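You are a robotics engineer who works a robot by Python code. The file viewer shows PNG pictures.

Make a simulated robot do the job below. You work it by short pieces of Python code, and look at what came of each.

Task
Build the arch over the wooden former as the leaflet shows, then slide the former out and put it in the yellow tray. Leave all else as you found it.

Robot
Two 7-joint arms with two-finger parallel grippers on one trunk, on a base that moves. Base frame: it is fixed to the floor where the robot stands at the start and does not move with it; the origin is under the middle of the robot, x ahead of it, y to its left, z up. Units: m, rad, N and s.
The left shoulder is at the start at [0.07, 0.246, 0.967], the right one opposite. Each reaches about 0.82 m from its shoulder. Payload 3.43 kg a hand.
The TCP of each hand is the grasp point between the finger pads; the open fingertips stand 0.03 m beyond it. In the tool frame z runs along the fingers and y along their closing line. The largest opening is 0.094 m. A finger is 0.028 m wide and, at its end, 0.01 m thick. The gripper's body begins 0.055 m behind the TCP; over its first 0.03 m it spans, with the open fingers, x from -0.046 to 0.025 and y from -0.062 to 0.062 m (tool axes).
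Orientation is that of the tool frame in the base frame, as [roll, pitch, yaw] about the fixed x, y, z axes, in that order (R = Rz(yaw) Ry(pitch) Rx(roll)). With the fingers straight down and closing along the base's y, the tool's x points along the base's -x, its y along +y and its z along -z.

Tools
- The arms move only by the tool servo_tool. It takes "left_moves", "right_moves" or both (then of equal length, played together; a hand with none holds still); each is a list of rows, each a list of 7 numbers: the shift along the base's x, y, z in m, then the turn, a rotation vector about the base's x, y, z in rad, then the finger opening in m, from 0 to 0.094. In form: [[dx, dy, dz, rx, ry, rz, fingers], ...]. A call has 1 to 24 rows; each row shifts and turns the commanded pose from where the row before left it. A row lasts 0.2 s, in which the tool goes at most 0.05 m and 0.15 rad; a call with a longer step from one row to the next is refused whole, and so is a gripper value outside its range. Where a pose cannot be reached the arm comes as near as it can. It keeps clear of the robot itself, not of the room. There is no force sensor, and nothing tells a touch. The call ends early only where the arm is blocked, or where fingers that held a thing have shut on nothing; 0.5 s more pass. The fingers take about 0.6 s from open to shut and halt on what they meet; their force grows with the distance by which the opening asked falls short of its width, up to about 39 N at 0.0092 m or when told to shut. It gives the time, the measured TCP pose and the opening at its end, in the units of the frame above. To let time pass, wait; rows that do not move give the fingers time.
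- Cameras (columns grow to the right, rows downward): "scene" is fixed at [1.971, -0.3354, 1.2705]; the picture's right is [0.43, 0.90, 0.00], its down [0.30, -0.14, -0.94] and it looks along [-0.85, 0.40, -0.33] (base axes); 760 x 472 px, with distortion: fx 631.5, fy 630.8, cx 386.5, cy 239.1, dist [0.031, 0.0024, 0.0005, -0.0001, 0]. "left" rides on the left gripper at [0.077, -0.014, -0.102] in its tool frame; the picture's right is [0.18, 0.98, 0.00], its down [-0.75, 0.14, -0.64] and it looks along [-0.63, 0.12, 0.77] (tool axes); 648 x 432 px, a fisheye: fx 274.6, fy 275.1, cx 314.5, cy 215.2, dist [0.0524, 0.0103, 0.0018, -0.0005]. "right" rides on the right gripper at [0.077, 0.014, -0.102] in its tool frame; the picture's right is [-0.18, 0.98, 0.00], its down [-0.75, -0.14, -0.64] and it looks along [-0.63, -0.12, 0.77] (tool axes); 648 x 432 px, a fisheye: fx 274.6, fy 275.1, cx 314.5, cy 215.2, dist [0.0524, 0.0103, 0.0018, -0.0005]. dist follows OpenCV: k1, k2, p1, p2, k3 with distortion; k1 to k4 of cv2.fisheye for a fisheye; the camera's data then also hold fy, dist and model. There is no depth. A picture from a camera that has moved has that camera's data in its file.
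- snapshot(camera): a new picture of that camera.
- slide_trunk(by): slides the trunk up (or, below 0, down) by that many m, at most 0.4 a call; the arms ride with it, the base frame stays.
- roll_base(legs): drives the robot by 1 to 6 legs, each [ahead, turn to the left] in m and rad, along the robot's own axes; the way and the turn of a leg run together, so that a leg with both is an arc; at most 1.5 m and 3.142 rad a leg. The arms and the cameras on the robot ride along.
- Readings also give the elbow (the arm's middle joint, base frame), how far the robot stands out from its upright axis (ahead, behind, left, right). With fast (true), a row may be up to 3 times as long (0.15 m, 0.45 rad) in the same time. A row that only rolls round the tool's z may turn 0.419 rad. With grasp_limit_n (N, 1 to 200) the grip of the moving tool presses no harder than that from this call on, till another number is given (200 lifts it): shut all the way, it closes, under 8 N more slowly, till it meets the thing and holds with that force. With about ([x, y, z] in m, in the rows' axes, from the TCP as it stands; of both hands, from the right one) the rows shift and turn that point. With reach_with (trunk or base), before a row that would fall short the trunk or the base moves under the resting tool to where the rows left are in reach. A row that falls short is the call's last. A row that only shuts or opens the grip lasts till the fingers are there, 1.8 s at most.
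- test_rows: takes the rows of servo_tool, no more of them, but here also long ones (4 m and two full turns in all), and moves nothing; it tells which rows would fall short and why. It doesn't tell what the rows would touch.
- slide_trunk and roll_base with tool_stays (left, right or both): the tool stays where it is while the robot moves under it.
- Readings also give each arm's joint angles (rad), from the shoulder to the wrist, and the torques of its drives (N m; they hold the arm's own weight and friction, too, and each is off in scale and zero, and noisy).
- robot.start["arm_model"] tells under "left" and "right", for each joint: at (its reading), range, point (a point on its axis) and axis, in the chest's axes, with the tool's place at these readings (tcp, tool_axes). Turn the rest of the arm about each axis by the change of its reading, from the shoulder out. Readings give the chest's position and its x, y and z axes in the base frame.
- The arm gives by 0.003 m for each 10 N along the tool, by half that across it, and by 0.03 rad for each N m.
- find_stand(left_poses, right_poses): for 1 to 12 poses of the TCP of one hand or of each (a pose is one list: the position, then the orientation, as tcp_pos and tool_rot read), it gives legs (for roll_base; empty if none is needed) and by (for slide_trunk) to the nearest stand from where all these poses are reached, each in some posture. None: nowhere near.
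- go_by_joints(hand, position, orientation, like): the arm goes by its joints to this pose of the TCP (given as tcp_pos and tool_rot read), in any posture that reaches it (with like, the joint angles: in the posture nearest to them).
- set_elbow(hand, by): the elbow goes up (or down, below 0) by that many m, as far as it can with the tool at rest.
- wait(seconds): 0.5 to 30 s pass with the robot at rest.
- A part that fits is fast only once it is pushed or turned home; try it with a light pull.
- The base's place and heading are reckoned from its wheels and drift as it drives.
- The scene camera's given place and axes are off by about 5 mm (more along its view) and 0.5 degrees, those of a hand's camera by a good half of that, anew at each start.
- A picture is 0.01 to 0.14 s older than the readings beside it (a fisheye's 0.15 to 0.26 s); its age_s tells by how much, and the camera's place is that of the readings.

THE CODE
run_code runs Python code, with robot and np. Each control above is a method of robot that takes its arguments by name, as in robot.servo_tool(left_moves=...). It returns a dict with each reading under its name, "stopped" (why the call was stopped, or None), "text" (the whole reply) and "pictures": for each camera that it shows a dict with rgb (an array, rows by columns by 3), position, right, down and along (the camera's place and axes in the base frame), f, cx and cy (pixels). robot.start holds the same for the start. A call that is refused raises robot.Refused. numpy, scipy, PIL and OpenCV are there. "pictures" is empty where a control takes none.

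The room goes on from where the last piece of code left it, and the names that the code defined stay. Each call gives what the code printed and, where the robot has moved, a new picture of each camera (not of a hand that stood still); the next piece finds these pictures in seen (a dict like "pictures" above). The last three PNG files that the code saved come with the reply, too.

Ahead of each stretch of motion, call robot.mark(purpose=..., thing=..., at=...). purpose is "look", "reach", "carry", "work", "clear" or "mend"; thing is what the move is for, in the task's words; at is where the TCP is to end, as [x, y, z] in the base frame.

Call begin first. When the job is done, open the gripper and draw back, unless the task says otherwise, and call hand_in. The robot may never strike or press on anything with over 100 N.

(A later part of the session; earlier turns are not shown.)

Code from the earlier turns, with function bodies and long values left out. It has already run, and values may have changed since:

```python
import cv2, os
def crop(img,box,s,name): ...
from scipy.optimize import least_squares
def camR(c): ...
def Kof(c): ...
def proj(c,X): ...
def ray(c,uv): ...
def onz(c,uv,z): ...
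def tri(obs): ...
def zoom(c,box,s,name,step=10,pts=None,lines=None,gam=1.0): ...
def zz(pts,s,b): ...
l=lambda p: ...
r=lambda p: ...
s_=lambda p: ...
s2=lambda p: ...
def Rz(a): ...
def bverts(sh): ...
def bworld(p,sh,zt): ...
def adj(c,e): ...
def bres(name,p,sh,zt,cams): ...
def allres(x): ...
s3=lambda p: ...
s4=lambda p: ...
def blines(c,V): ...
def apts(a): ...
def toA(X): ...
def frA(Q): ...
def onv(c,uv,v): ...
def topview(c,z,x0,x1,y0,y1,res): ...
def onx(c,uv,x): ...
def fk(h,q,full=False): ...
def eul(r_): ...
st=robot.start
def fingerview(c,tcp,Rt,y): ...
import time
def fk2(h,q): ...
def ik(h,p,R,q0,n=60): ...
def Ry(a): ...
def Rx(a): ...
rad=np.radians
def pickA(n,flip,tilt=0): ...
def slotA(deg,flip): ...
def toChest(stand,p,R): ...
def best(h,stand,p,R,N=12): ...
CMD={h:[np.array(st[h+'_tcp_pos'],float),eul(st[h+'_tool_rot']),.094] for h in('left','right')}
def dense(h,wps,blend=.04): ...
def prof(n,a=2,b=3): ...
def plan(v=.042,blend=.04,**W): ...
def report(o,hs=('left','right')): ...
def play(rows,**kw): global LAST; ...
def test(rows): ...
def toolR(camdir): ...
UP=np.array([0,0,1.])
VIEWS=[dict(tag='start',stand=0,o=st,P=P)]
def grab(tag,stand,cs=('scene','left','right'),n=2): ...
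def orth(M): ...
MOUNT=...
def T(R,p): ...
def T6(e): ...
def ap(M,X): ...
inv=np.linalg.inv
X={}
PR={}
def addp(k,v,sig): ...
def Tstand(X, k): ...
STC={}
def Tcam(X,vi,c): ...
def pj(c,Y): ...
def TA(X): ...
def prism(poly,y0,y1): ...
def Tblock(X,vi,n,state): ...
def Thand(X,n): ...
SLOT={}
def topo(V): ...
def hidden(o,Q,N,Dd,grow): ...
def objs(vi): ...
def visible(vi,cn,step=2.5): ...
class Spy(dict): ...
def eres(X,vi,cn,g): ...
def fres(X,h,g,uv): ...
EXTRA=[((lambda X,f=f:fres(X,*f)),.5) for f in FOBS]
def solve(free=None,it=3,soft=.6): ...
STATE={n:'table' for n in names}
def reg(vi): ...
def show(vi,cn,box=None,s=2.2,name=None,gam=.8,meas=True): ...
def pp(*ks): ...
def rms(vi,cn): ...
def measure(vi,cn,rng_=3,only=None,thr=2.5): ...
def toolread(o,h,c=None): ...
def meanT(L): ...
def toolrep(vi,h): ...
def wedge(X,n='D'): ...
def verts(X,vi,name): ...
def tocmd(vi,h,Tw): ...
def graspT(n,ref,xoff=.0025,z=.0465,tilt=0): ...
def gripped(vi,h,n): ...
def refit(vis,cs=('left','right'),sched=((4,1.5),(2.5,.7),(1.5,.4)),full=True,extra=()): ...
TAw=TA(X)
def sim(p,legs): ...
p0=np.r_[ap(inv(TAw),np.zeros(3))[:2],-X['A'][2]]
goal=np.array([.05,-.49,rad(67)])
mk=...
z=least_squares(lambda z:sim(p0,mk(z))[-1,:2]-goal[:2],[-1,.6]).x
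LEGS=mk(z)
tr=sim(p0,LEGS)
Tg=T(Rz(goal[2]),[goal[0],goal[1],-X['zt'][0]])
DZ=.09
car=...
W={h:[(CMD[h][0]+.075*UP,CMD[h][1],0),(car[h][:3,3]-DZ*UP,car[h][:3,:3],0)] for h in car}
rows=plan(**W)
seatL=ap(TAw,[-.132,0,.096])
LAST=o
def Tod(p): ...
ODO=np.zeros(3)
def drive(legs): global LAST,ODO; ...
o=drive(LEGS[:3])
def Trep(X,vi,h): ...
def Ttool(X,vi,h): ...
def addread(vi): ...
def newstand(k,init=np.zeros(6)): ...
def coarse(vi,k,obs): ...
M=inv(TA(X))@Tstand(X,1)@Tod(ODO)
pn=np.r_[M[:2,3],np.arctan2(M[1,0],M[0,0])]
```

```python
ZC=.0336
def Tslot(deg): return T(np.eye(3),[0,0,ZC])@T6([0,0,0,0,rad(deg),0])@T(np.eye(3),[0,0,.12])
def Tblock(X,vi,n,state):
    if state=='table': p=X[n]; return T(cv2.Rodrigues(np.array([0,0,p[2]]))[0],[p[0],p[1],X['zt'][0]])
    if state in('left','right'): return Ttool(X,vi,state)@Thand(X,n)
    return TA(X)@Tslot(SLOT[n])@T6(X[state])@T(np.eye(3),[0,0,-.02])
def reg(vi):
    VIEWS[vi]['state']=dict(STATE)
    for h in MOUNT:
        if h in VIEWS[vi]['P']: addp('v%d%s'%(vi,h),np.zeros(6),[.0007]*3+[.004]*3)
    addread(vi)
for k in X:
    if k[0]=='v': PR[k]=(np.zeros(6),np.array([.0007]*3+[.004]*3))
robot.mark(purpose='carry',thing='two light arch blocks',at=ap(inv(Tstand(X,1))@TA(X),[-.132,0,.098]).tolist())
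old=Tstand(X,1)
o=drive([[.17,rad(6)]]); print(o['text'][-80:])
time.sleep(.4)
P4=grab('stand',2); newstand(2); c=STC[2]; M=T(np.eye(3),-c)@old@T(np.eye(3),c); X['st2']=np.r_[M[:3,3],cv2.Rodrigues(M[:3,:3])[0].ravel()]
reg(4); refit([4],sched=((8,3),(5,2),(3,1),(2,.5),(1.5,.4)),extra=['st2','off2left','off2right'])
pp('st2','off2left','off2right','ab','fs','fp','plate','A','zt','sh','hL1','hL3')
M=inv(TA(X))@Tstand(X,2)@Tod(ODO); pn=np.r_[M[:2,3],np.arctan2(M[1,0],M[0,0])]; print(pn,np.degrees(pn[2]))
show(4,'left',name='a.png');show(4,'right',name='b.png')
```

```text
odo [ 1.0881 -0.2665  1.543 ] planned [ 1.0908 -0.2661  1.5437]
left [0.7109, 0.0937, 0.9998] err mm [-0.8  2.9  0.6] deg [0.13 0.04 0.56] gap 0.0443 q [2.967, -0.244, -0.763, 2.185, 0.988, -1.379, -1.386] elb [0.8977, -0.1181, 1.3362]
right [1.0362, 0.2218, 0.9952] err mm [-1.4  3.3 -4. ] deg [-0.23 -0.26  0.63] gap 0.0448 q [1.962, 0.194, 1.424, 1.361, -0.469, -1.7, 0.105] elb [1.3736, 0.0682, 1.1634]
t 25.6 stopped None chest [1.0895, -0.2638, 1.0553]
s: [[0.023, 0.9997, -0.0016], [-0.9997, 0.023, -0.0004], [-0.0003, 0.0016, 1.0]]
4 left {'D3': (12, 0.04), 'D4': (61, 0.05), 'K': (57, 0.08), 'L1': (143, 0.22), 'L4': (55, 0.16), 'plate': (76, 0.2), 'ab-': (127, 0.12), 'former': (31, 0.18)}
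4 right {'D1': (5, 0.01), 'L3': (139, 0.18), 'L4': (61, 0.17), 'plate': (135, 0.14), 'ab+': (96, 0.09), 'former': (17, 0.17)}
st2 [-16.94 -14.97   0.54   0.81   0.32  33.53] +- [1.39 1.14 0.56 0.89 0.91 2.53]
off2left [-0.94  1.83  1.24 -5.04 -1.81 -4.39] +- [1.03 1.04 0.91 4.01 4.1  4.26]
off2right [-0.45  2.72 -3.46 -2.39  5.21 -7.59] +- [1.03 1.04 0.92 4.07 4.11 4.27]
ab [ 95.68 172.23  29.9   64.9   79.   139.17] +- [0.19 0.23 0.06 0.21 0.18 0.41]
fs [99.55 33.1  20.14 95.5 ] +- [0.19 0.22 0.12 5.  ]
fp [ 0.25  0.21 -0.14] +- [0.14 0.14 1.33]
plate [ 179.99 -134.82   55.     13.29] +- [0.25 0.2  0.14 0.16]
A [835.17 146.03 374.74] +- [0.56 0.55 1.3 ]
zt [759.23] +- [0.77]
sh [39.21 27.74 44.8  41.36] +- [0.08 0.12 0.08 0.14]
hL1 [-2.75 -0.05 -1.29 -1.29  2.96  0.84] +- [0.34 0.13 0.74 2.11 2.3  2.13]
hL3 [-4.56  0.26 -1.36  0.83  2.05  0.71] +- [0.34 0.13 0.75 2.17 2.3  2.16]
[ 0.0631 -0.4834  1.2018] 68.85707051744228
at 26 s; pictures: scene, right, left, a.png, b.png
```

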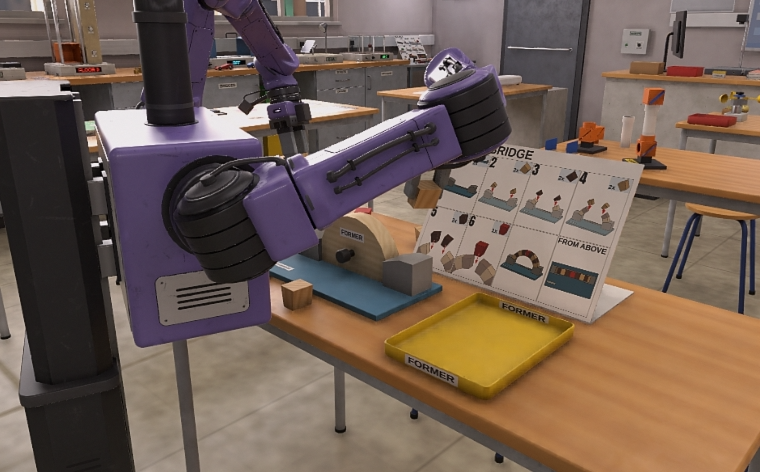

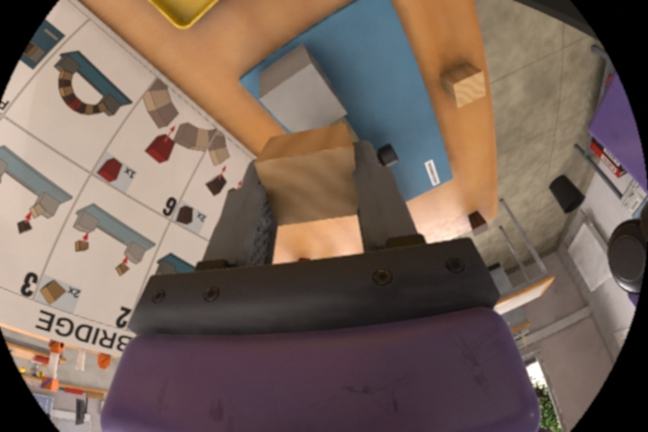

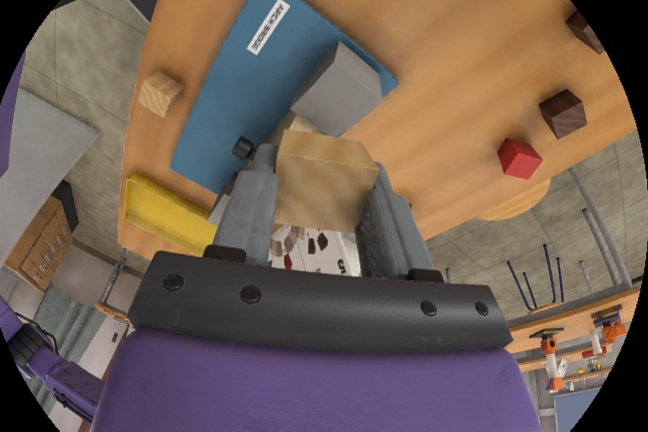

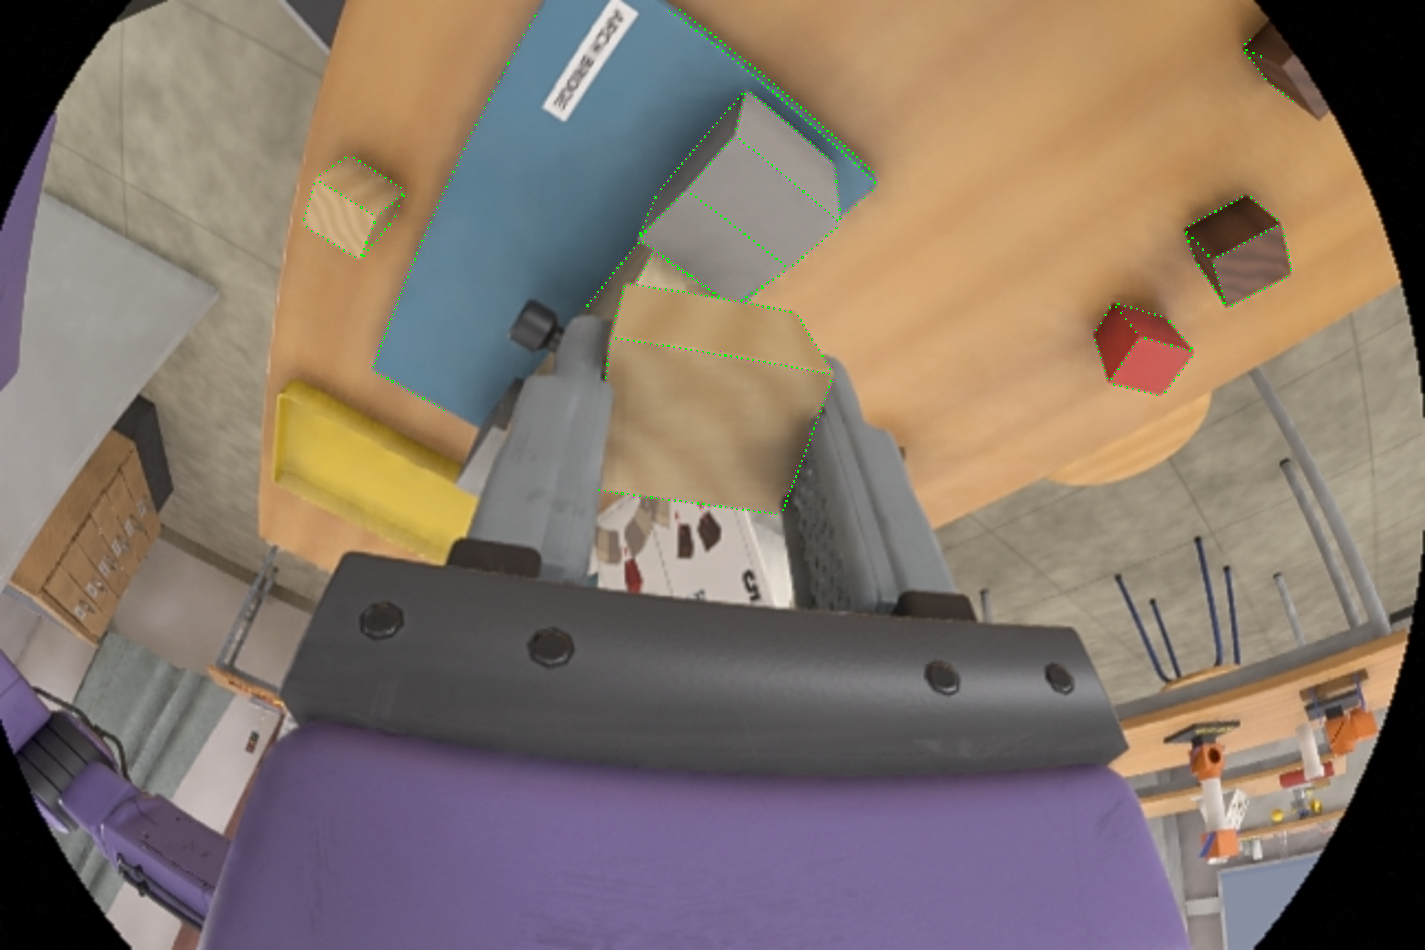

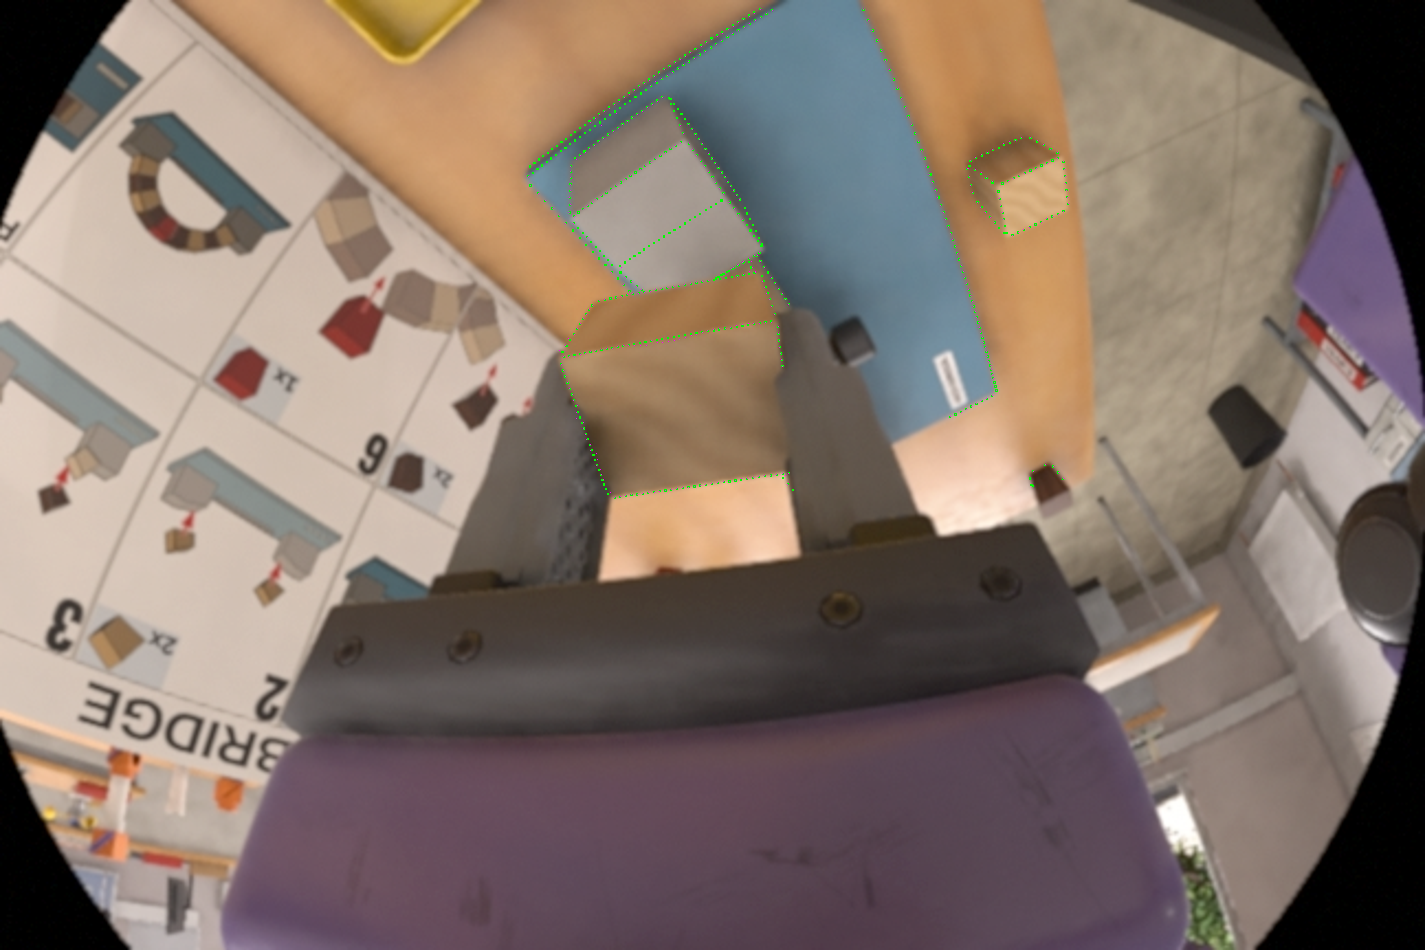

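```python
K_=2
def tocmd0(h,Tw):
    M=inv(Tstand(X,K_))@Tw; e=X['off%s%s'%(EP[h],h)]; return M[:3,3]-e[:3],M[:3,:3]@cv2.Rodrigues(-e[3:])[0]
EP={'left':2,'right':2}
def Tr(x=0,y=0,z=0): return T(np.eye(3),[x,y,z])
FLIP=T(Rz(np.pi),[0,0,0])
def seatT(n,camu,dr=0,dt=0,e=None):
    """tool pose (true world) with block n at its seat; camu=+1: camera on the +u side. dr outward, dt toward the crown"""
    e=np.zeros(6) if e is None else e
    Tb=TA(X)@Tslot(SLOT[n])@T6(e)@Tr(-np.sign(SLOT[n])*dt,0,dr-.02)
    return Tb@(FLIP if camu>0 else np.eye(4))@inv(Thand(X,n))
SLOT.update(L1=-64,L3=64); CAMU=dict(L1=-1,L3=1)
W={h:[(*tocmd0(h,seatT(n,CAMU[n],.02,.03)),0),(*tocmd0(h,seatT(n,CAMU[n],.006,.008)),0)] for h,n in(('left','L1'),('right','L3'))}
rows=plan(**W); t=test(rows)
for h in W: print(h,ap(inv(TA(X))@Tstand(X,K_),CMD[h][0]+np.cumsum(rows[h][:,:3],0))[[2,5,8,-1]])
if 'every row' in t['text']:
    robot.mark(purpose='carry',thing='two light arch blocks',at=tocmd0('left',seatT('L1',-1))[0].tolist())
    o=play(rows); time.sleep(.4); grab('preplace1',K_)
```

```text
11 rows: every row is in reach
left [[-0.1625 -0.0167  0.2139]
 [-0.1484 -0.0092  0.1734]
 [-0.1354 -0.0024  0.1355]
 [-0.1319 -0.002   0.1087]]
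right [[ 0.1666 -0.0083  0.2154]
 [ 0.1499 -0.0053  0.1773]
 [ 0.1345 -0.0026  0.1415]
 [ 0.131  -0.0025  0.1151]]
left [0.7421, 0.1241, 0.869] err mm [-0.8  1.5  2. ] deg [-0.31 -0.28  0.6 ] gap 0.0443 q [2.576, 0.494, -0.682, 2.028, 1.478, -1.588, -2.327] elb [0.6961, -0.0354, 1.2523]
right [0.9889, 0.2125, 0.87] err mm [-1.9  2.4 -3.4] deg [ 0.56 -0.12  0.52] gap 0.0444 q [1.215, 0.351, 1.758, 1.401, -0.569, -1.164, -0.932] elb [1.4175, 0.0667, 0.9639]
t 28.3 stopped None chest [1.0894, -0.2654, 1.0567]
at 28 s; pictures: scene, right, left
```

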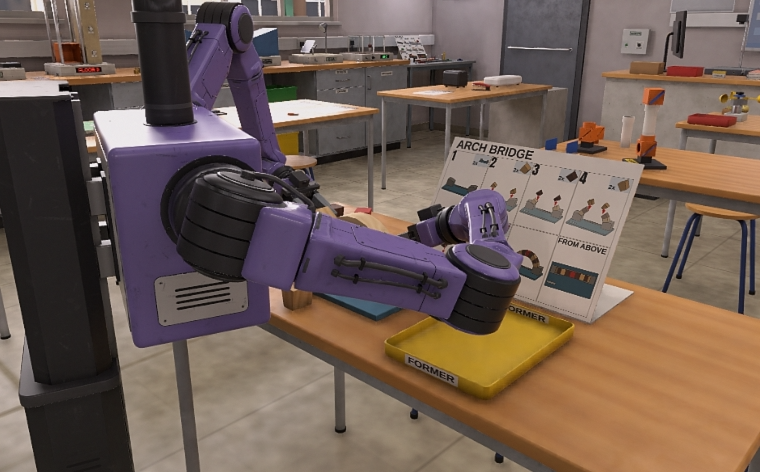

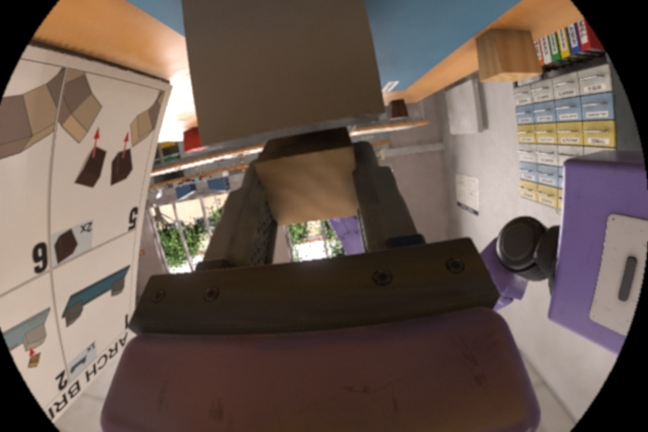

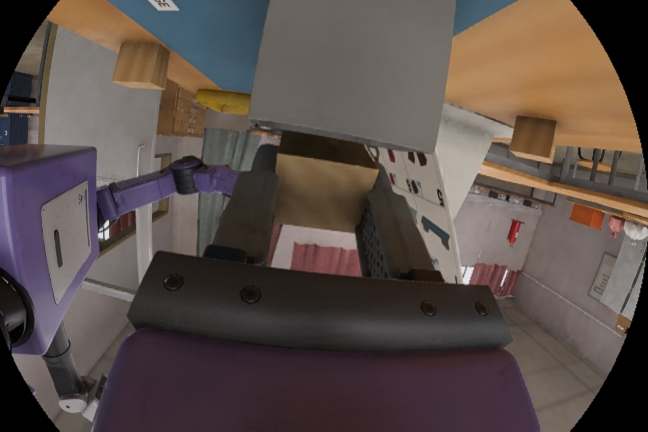

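```python
def e6(M): return np.r_[M[:3,3],cv2.Rodrigues(M[:3,:3])[0].ravel()]
def inslot(vi,n):
    h=VIEWS[vi]['state'][n]; Tb=Tblock(X,vi,n,h)@(FLIP if CAMU[n]>0 else np.eye(4))
    return e6(inv(TA(X)@Tslot(SLOT[n]))@Tb@Tr(0,0,.02))
def slotV(n,e): return ap(Tslot(SLOT[n])@T6(e)@Tr(0,0,-.02),wedge(X,n))
def face(n,e,side):
    V=slotV(n,e); return V[[1,2,6,5]] if side>0 else V[[0,3,7,4]]
def gaps(n,e,prev=None,sg=None):
    sg=sg or np.sign(SLOT[n])
    if prev is None:
        ai,ao,ad,h1,h2,us=X['ab']; F=np.array([[sg*ai,-ad,h1],[sg*us,-ad,h2],[sg*us,ad,h2]])
    else: F=face(prev,X[STATE[prev]],-sg)
    N=np.cross(F[1]-F[0],F[2]-F[0]); N*=np.sign(N[2])/np.linalg.norm(N)
    gt=(face(n,e,sg)-F[0])@N
    M=Tslot(SLOT[n])@T6(e)@Tr(0,0,-.02); fp=X[STATE.get('fp','fp')]; c=ap(inv(M),[[fp[0],-.02,X['fs'][1]],[fp[0],.02,X['fs'][1]]])
    return gt,-c[:,2]-X['fs'][0]
vi=len(VIEWS)-1; reg(vi); refit([vi],sched=((8,3),(5,2),(3,1),(2,.5),(1.5,.4)))
pp('v5left','v5right','ab','fs','fp','sh','hL1','hL3','eleft','eright')
for n in('L1','L3'): e=inslot(vi,n); print(n,e*1e3,[g*1e3 for g in gaps(n,e)])
show(vi,'left',(100,0,580,260),3,name='a.png',gam=.6);show(vi,'right',(100,0,580,260),3,name='b.png',gam=.6)
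```

```text
5 left {'L1': (116, 0.2), 'L2': (68, 0.13), 'L4': (76, 0.15), 'plate': (62, 0.13), 'ab-': (197, 0.09)}
5 right {'D1': (11, 0.1), 'K': (11, 0.2), 'L2': (21, 0.52), 'L3': (111, 0.33), 'L4': (91, 0.21), 'plate': (60, 0.04), 'ab+': (191, 0.18)}
v5left [-0.63  0.66 -0.47 -0.51 -0.81 -2.98] +- [0.54 0.51 0.51 2.82 2.79 2.78]
v5right [-0.33 -0.58  0.27 -1.18 -0.86 -2.3 ] +- [0.54 0.51 0.52 2.85 2.8  2.79]
ab [ 95.8  172.39  29.89  65.03  79.29 139.3 ] +- [0.17 0.21 0.05 0.19 0.16 0.38]
fs [99.7  33.18 20.14 95.5 ] +- [0.18 0.21 0.12 5.  ]
fp [ 0.24  0.21 -0.41] +- [0.14 0.13 1.33]
sh [39.22 27.72 44.81 41.41] +- [0.08 0.12 0.08 0.13]
hL1 [-2.81 -0.08 -1.55 -2.43  2.05  0.84] +- [0.29 0.12 0.49 2.02 2.14 1.98]
hL3 [-4.6   0.26 -1.59  2.15  3.37  0.27] +- [0.3  0.12 0.49 2.03 2.18 2.05]
eleft [-3.45 -2.57  2.74  0.8   4.57  4.44] +- [0.26 0.4  0.5  1.57 1.53 1.24]
eright [ 1.91  0.26 -0.87  3.61  0.06 -0.77] +- [0.27 0.4  0.53 1.57 1.54 1.26]
L1 [ 9.4302  1.5419  6.8942 -0.6447 -1.9619  5.4466] [array([10.3412, 10.2141,  9.9685, 10.0956]), array([7.5849, 7.5593])]
L3 [-8.7388  1.5486  5.2025 -4.6901 -0.5387  3.5763] [array([9.1922, 9.1699, 9.2998, 9.3221]), array([5.5759, 5.3883])]
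at 28 s; pictures: a.png, b.png
```

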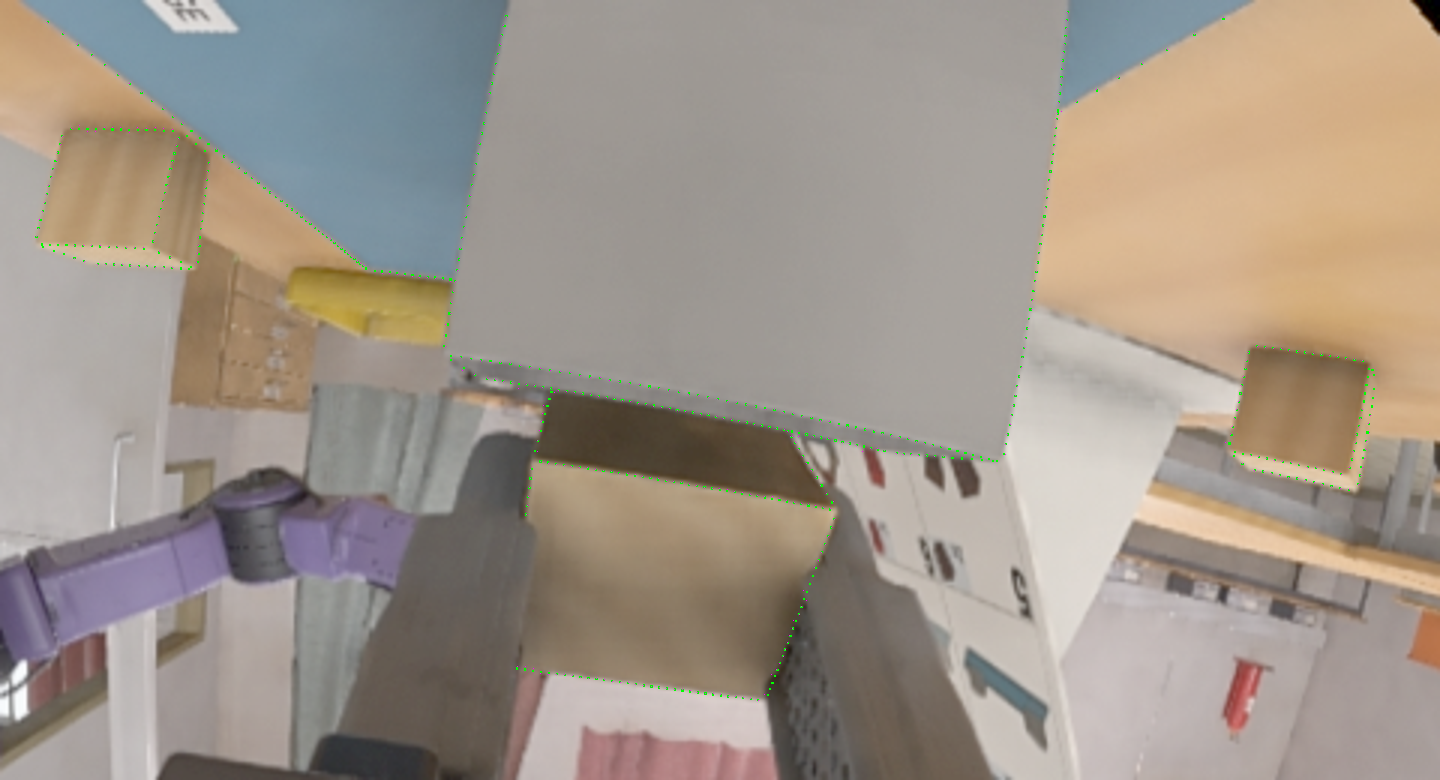

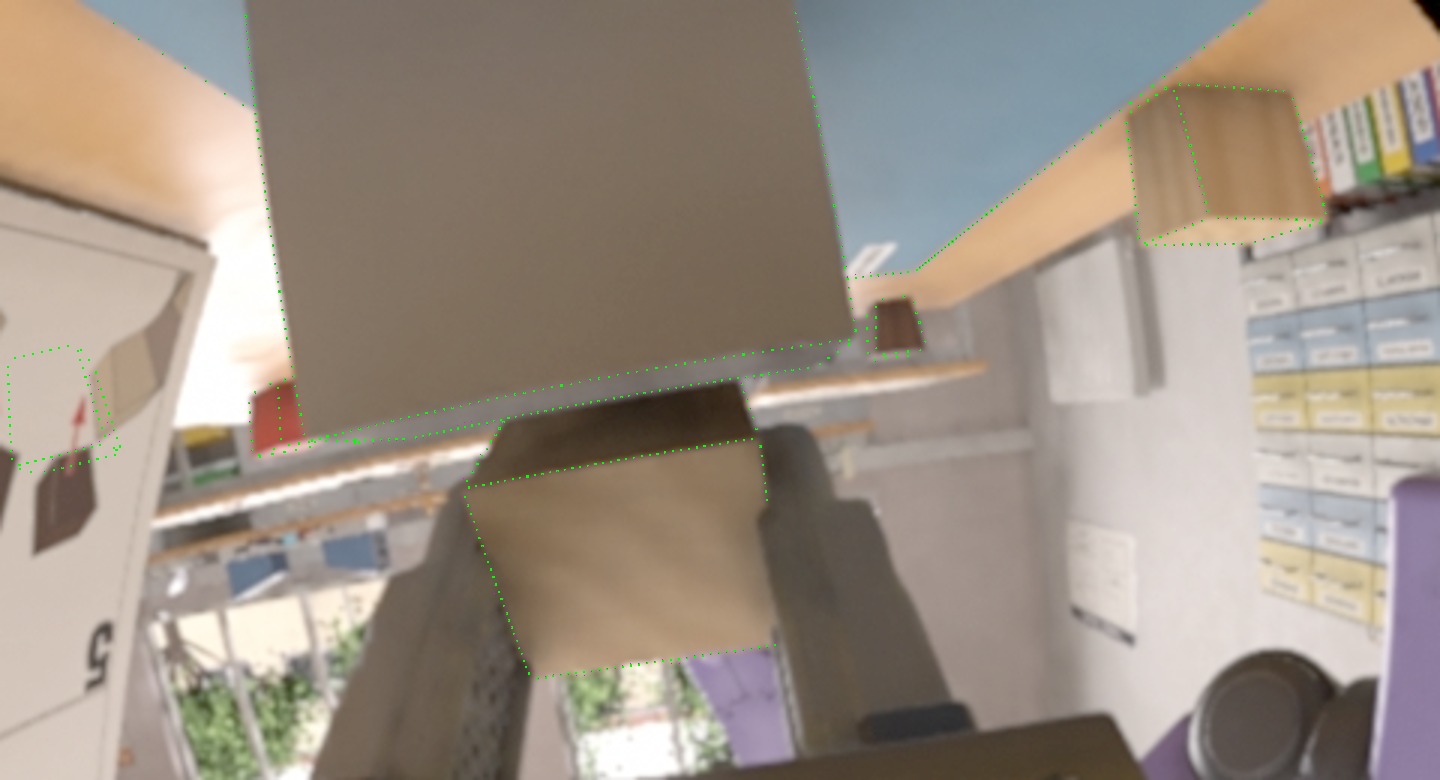

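```python
_objs=objs; _v2=verts
def objs(vi): return _objs(vi)+['finleaf']
def verts(X,vi,name):
    if name=='finleaf':
        V=prism([(.121,0),(.128,0),(.27,.27),(.255,.27)],.042,.465); return ap(TA(X),V[:,[1,0,2]])
    return _v2(X,vi,name)
refit([5],sched=((1.5,.4),))
def target(n,prev=None,gt=.0001,gr=.0002,v=0):
    def f(z):
        e=np.array([z[0],v,z[1],0,z[2],0]); a,b=gaps(n,e,prev); return np.r_[a-gt,b-gr]
    z=least_squares(f,np.zeros(3),x_scale=.001).x; return np.array([z[0],v,z[1],0,z[2],0])
W={}
for h,n in(('left','L1'),('right','L3')):
    e=target(n); print(n,e*1e3,inslot(5,n)*1e3); W[h]=[(*tocmd(5,h,seatT(n,CAMU[n],.001,.003,e=e)),0),(*tocmd(5,h,seatT(n,CAMU[n],e=e)),0)]
rows=plan(v=.005,**W); print(rows['left']*1e3)
robot.mark(purpose='carry',thing='two light arch blocks',at=W['left'][-1][0].tolist())
o=play(rows); time.sleep(.4); grab('seat1',K_)
FINE=((5,2),(3,1),(2,.5),(1.5,.4))
vi=len(VIEWS)-1; reg(vi); refit([vi],sched=FINE)
for n in('L1','L3'): e=inslot(vi,n); print(n,e*1e3,[g*1e3 for g in gaps(n,e)])
show(vi,'left',(100,0,580,260),3,name='a.png',gam=.6);show(vi,'right',(100,0,580,260),3,name='b.png',gam=.6)
```

```text
5 left {'L1': (116, 0.2), 'L2': (71, 0.11), 'L4': (76, 0.15), 'plate': (62, 0.12), 'ab-': (196, 0.09)}
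5 right {'D1': (11, 0.12), 'K': (11, 0.13), 'L3': (111, 0.33), 'L4': (90, 0.22), 'plate': (60, 0.06), 'ab+': (192, 0.15)}
L1 [ 0.3094  0.     -0.5398  0.      0.6875  0.    ] [ 9.4527  1.5352  6.8158 -0.7693 -2.1304  5.3792]
L3 [-0.2456  0.     -0.0784  0.     -0.6875  0.    ] [-8.7382  1.5847  5.0424 -5.1065 -1.2428  3.0001]
[[ 0.8797 -0.1193 -2.1239  1.0131  1.1298 -0.4305  0.    ]
 [ 1.7594 -0.2386 -4.2477  2.0262  2.2595 -0.861   0.    ]
 [ 0.5975 -0.1695 -3.2835  0.8921  0.9949 -0.3791  0.    ]
 [-0.2158 -0.0784 -1.7213  0.      0.      0.      0.    ]]
left [0.7448, 0.1234, 0.8601] err mm [-1.1  1.4  4.5] deg [-0.17 -0.22  0.6 ] gap 0.0443 q [2.546, 0.511, -0.661, 2.028, 1.482, -1.56, -2.37] elb [0.6918, -0.0272, 1.2471]
right [0.9888, 0.2102, 0.8622] err mm [-1.8  2.  -1.3] deg [0.56 0.03 0.52] gap 0.0444 q [1.178, 0.353, 1.775, 1.405, -0.602, -1.157, -0.935] elb [1.4139, 0.059, 0.9546]
t 29.5 stopped None chest [1.0897, -0.2645, 1.0585]
6 left {'L1': (55, 0.16), 'L2': (59, 0.14), 'L4': (74, 0.15), 'plate': (72, 0.04), 'ab-': (161, 0.15)}
6 right {'D1': (8, 0.17), 'K': (10, 0.15), 'L3': (57, 0.22), 'L4': (89, 0.18), 'plate': (73, 0.05), 'ab+': (155, 0.14)}
L1 [ 0.7433 -0.3067 -1.5123  3.0958  2.8293 -1.3981] [array([0.3092, 0.4011, 0.4823, 0.3905]), array([-0.8227, -0.6988])]
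L3 [-0.3543 -0.1541  0.6588  3.4294 -2.1957 -0.2085] [array([0.2682, 0.3336, 0.3456, 0.2802]), array([0.8814, 1.0186])]
at 29 s; pictures: scene, right, left, a.png, b.png
```

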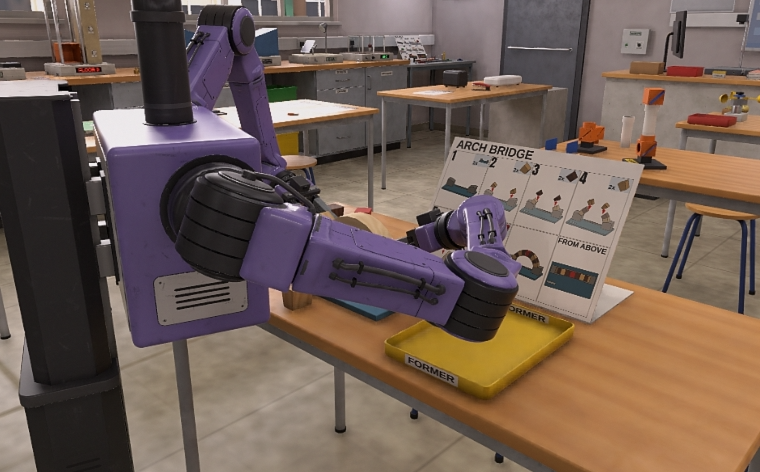

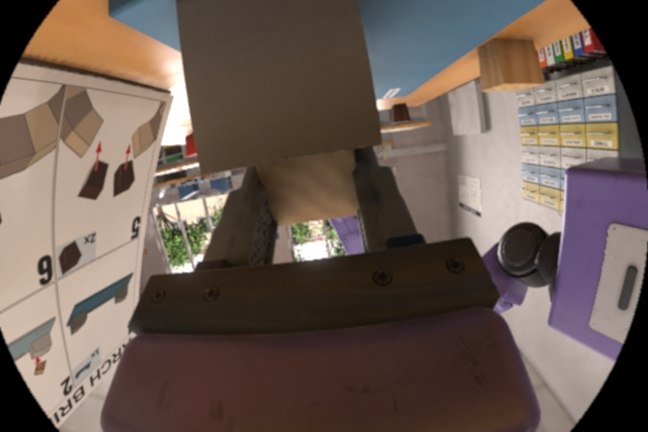

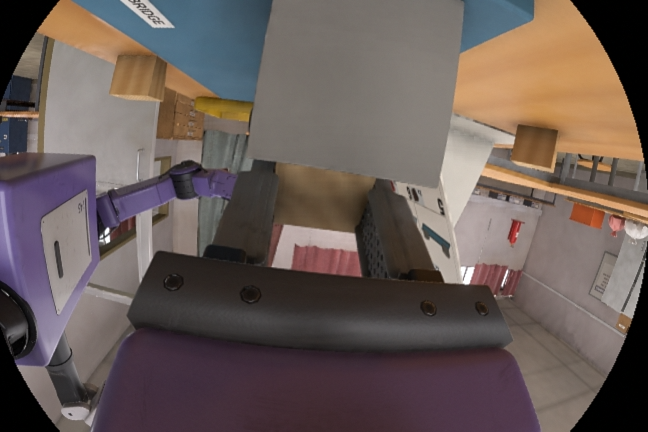

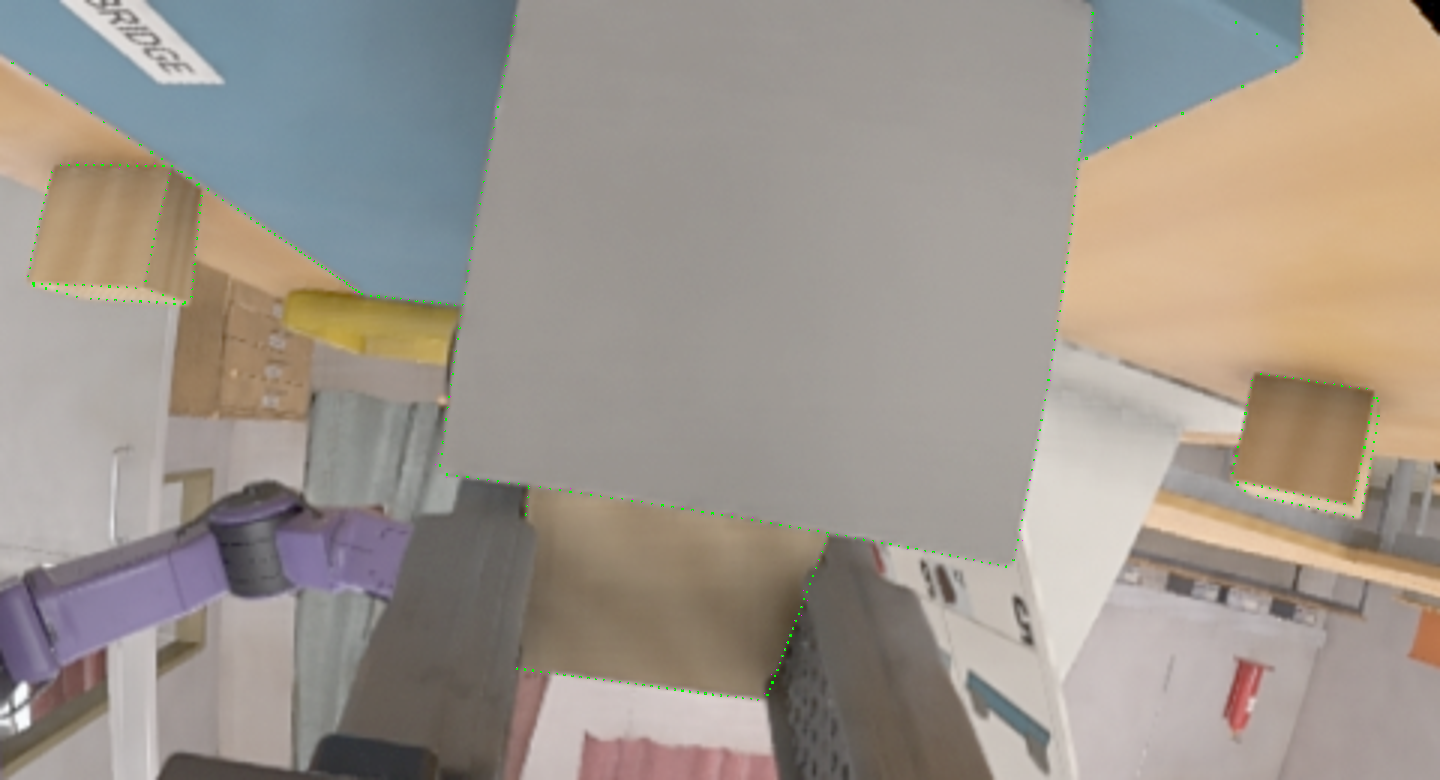

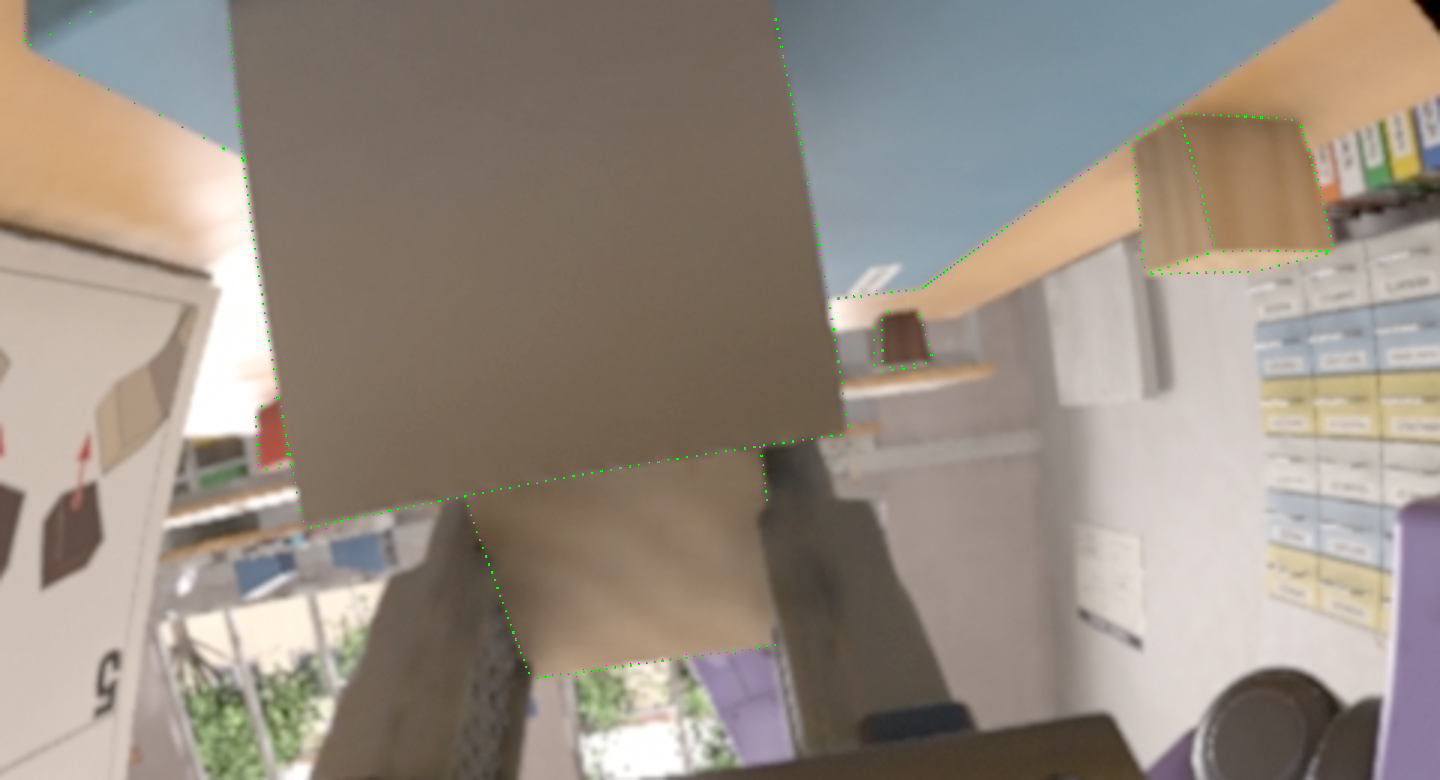

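```python
def released(n,vi):
    e=inslot(vi,n); addp('p'+n,e,[.001,.001,.0012,.006,.008,.008]); STATE[n]='p'+n
def cmdA(h,R,p): return tocmd0(h,TA(X)@T(R,p))
def nowT(h):
    e=X['off%s%s'%(EP[h],h)]; return Tstand(X,K_)@T(CMD[h][1]@cv2.Rodrigues(e[3:])[0],CMD[h][0]+e[:3])
def dirA(deg): return TA(X)[:3,:3]@[np.cos(rad(deg)),np.sin(rad(deg)),0]
def opened(rows,g=.066): return {h:np.r_[[[0,0,0,0,0,0,g]],r_] for h,r_ in rows.items()}
def pathA(h,rows): return ap(inv(TA(X))@Tstand(X,K_),CMD[h][0]+np.cumsum(rows[h][:,:3],0))
for h in CMD: CMD[h][2]=.066
G=graspT('D2',dirA(-170))
W={'left':[(*tocmd0('left',seatT('L1',-1,.045,.012)),.068),(*tocmd0('left',Tr(0,0,.075)@G),.07),(*tocmd0('left',Tr(0,0,.04)@G),.07)],
   'right':[(*tocmd0('right',seatT('L3',1,.05,.014)),.068),(*cmdA('right',Rz(rad(-25))@Ry(rad(25))@toolR(0),[.32,-.17,.24]),.08)]}
rows=opened(plan(**W)); t=test(rows); print(pathA('left',rows),pathA('right',rows))
if 'every row' in t['text']:
    robot.mark(purpose='clear',thing='two light arch blocks',at=W['right'][-1][0].tolist())
    released('L1',6);released('L3',6)
    o=play({h:r_[:1] for h,r_ in rows.items()})
    robot.mark(purpose='reach',thing='dark arch block',at=tocmd0('left',G)[0].tolist())
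    o=play({h:r_[1:] for h,r_ in rows.items()}); time.sleep(.4); grab('preD2',K_)
```

```text
15 rows: every row is in reach
[[-0.129  -0.0019  0.0971]
 [-0.1389 -0.0018  0.1055]
 [-0.1589 -0.0013  0.1215]
 [-0.1829  0.0008  0.1272]
 [-0.2048  0.0036  0.1263]
 [-0.2267  0.0063  0.1253]
 [-0.2485  0.009   0.1243]
 [-0.2708  0.0118  0.1233]
 [-0.2927  0.0145  0.1223]
 [-0.3146  0.0172  0.1213]
 [-0.3364  0.02    0.1203]
 [-0.3583  0.0227  0.1193]
 [-0.3709  0.0242  0.1118]
 [-0.3719  0.0244  0.0936]
 [-0.3719  0.0244  0.0837]] [[ 0.1304 -0.0025  0.105 ]
 [ 0.1372 -0.0024  0.111 ]
 [ 0.1512 -0.0023  0.1235]
 [ 0.1705 -0.0072  0.1397]
 [ 0.1869 -0.0222  0.1515]
 [ 0.2025 -0.0398  0.1623]
 [ 0.2182 -0.0574  0.173 ]
 [ 0.2342 -0.0754  0.1839]
 [ 0.2498 -0.093   0.1946]
 [ 0.2655 -0.1106  0.2053]
 [ 0.2812 -0.1282  0.216 ]
 [ 0.2968 -0.1458  0.2268]
 [ 0.3086 -0.1591  0.2348]
 [ 0.3164 -0.1679  0.2402]
 [ 0.3203 -0.1723  0.2428]]
left [0.7454, 0.1226, 0.8563] err mm [-0.5  0.6  0.7] deg [-0.11 -0.32  0.65] gap 0.0663 q [2.543, 0.513, -0.663, 2.03, 1.482, -1.559, -2.377] elb [0.6896, -0.0304, 1.2431]
right [0.9897, 0.2095, 0.8612] err mm [-0.9  1.3 -2.3] deg [0.56 0.03 0.4 ] gap 0.0667 q [1.176, 0.354, 1.775, 1.407, -0.604, -1.155, -0.935] elb [1.4179, 0.0627, 0.9572]
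t 30.2 stopped None chest [1.0894, -0.2642, 1.0582]
left [0.5077, 0.0651, 0.844] err mm [-0.5 -0.4  1.8] deg [0.43 0.11 0.4 ] gap 0.0696 q [2.224, 0.127, -1.084, 1.855, 1.269, -1.098, -2.353] elb [0.7868, 0.0477, 1.2198]
right [1.2251, 0.1142, 0.9973] err mm [-1.2  2.3 -4.2] deg [ 0.02 -0.09  0.51] gap 0.0796 q [1.869, 1.129, 1.625, 2.241, -0.642, -1.587, 0.11] elb [1.5879, -0.0619, 1.1029]
t 33.4 stopped None chest [1.0895, -0.264, 1.0582]
at 33 s; pictures: scene, right, left
```

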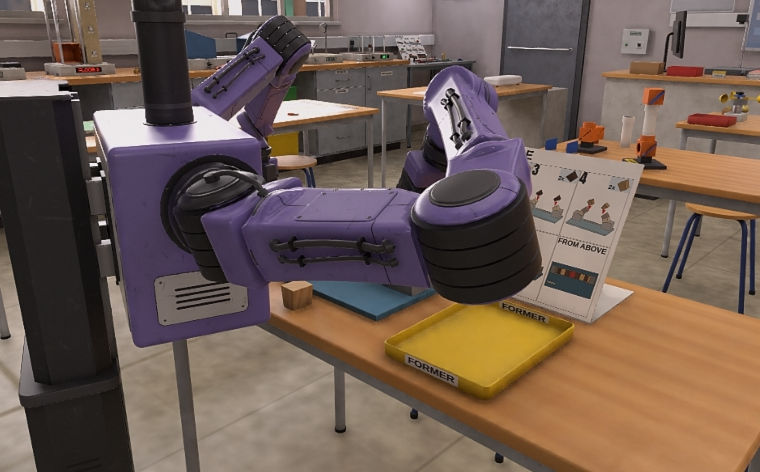

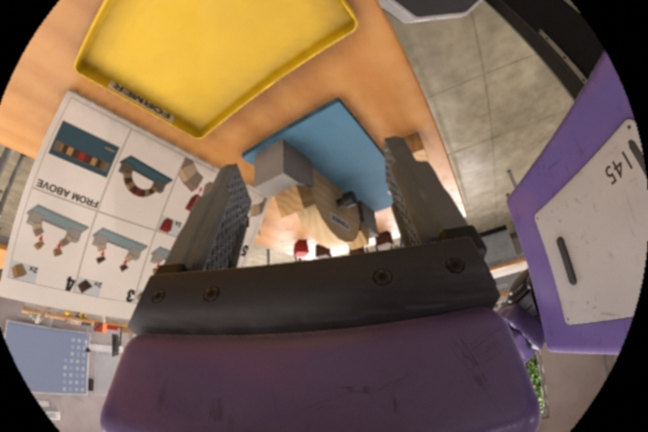

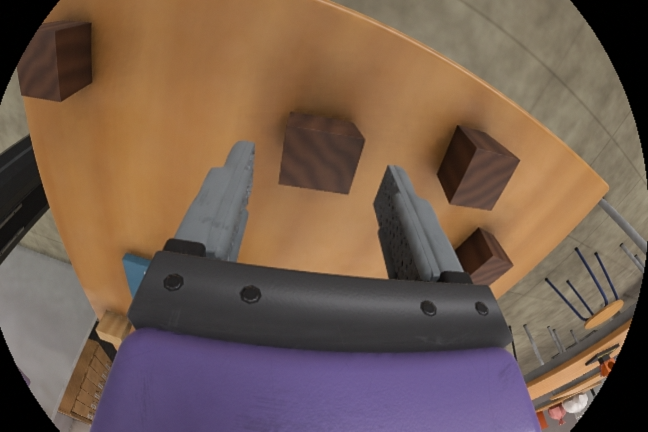

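```python
vi=len(VIEWS)-1; reg(vi); refit([vi],sched=FINE); pp('v7left','D2','pL3','pL1','fp')
def pick(h,n,xoff,z=.0465,tilt=0,what='arch block',cs=None):
    vi=len(VIEWS)-1; p,R=tocmd(vi,h,graspT(n,Ttool(X,vi,h)[:3,0],xoff,z,tilt)); print('delta',p-CMD[h][0])
    rows=plan(v=.02,**{h:[(p-.025*R[:,2],R,.068),(p,R,.064)]})
    rows={h:np.r_[rows[h],[[0,0,0,0,0,0,.064]],[[0,0,0,0,0,0,0]]]}
    robot.mark(purpose='reach',thing=what,at=p.tolist()); o=play(rows,grasp_limit_n=15)
    time.sleep(.2); grab('grip'+n,K_,cs=(h,)); vi+=1; reg(vi); gripped(vi,h,n); refit([vi],sched=FINE,extra=['h'+n]); pp('h'+n); return o
show(vi,'right',(220,80,440,260),6,name='b.png')
o=pick('left','D2',.003,what='dark arch block')
show(len(VIEWS)-1,'left',name='a.png')
```

```text
7 left {'D1': (94, 0.15), 'D2': (130, 0.23), 'D3': (129, 0.08), 'D4': (42, 0.05), 'L4': (18, 0.09)}
7 right {'D2': (6, 0.07), 'D4': (4, 0.13), 'K': (11, 0.31), 'L1': (12, 0.15), 'L2': (3, 0.36), 'L3': (29, 0.07), 'plate': (111, 0.39), 'ab-': (27, 0.14), 'ab+': (71, 0.14), 'former': (66, 0.17)}
v7left [ 0.92 -0.54  0.69  1.04  0.3   0.49] +- [0.44 0.41 0.42 2.09 2.03 2.05]
D2 [477.3   32.58 545.99] +- [0.49 0.45 2.44]
pL3 [-0.64 -0.76  0.03  2.19 -0.73 -0.95] +- [0.28 0.6  0.9  5.26 6.99 6.54]
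pL1 [ 0.28 -0.49 -1.99  2.53  3.93 -3.32] +- [0.77 0.45 0.83 5.83 7.92 7.34]
fp [ 0.26  0.18 -0.28] +- [0.13 0.13 1.24]
delta [ 0.002  0.002 -0.039]
left [0.5111, 0.0685, 0.8072] err mm [0.9 1.  4. ] deg [0.18 0.11 0.42] gap 0.0447 q [2.154, 0.168, -1.021, 1.838, 1.314, -1.025, -2.402] elb [0.7758, 0.0567, 1.2003]
t 36.0 stopped None chest [1.0892, -0.2648, 1.0572]
8 left {'D1': (44, 0.14), 'D2': (146, 0.3), 'D3': (158, 0.05), 'D4': (57, 0.04), 'L4': (30, 0.12), 'plate': (13, 0.05)}
hD2 [-4.47 -0.12 -1.64  0.54 -0.22  1.06] +- [0.27 0.13 0.38 2.59 2.24 2.52]
at 36 s; pictures: scene, left, b.png, a.png
```

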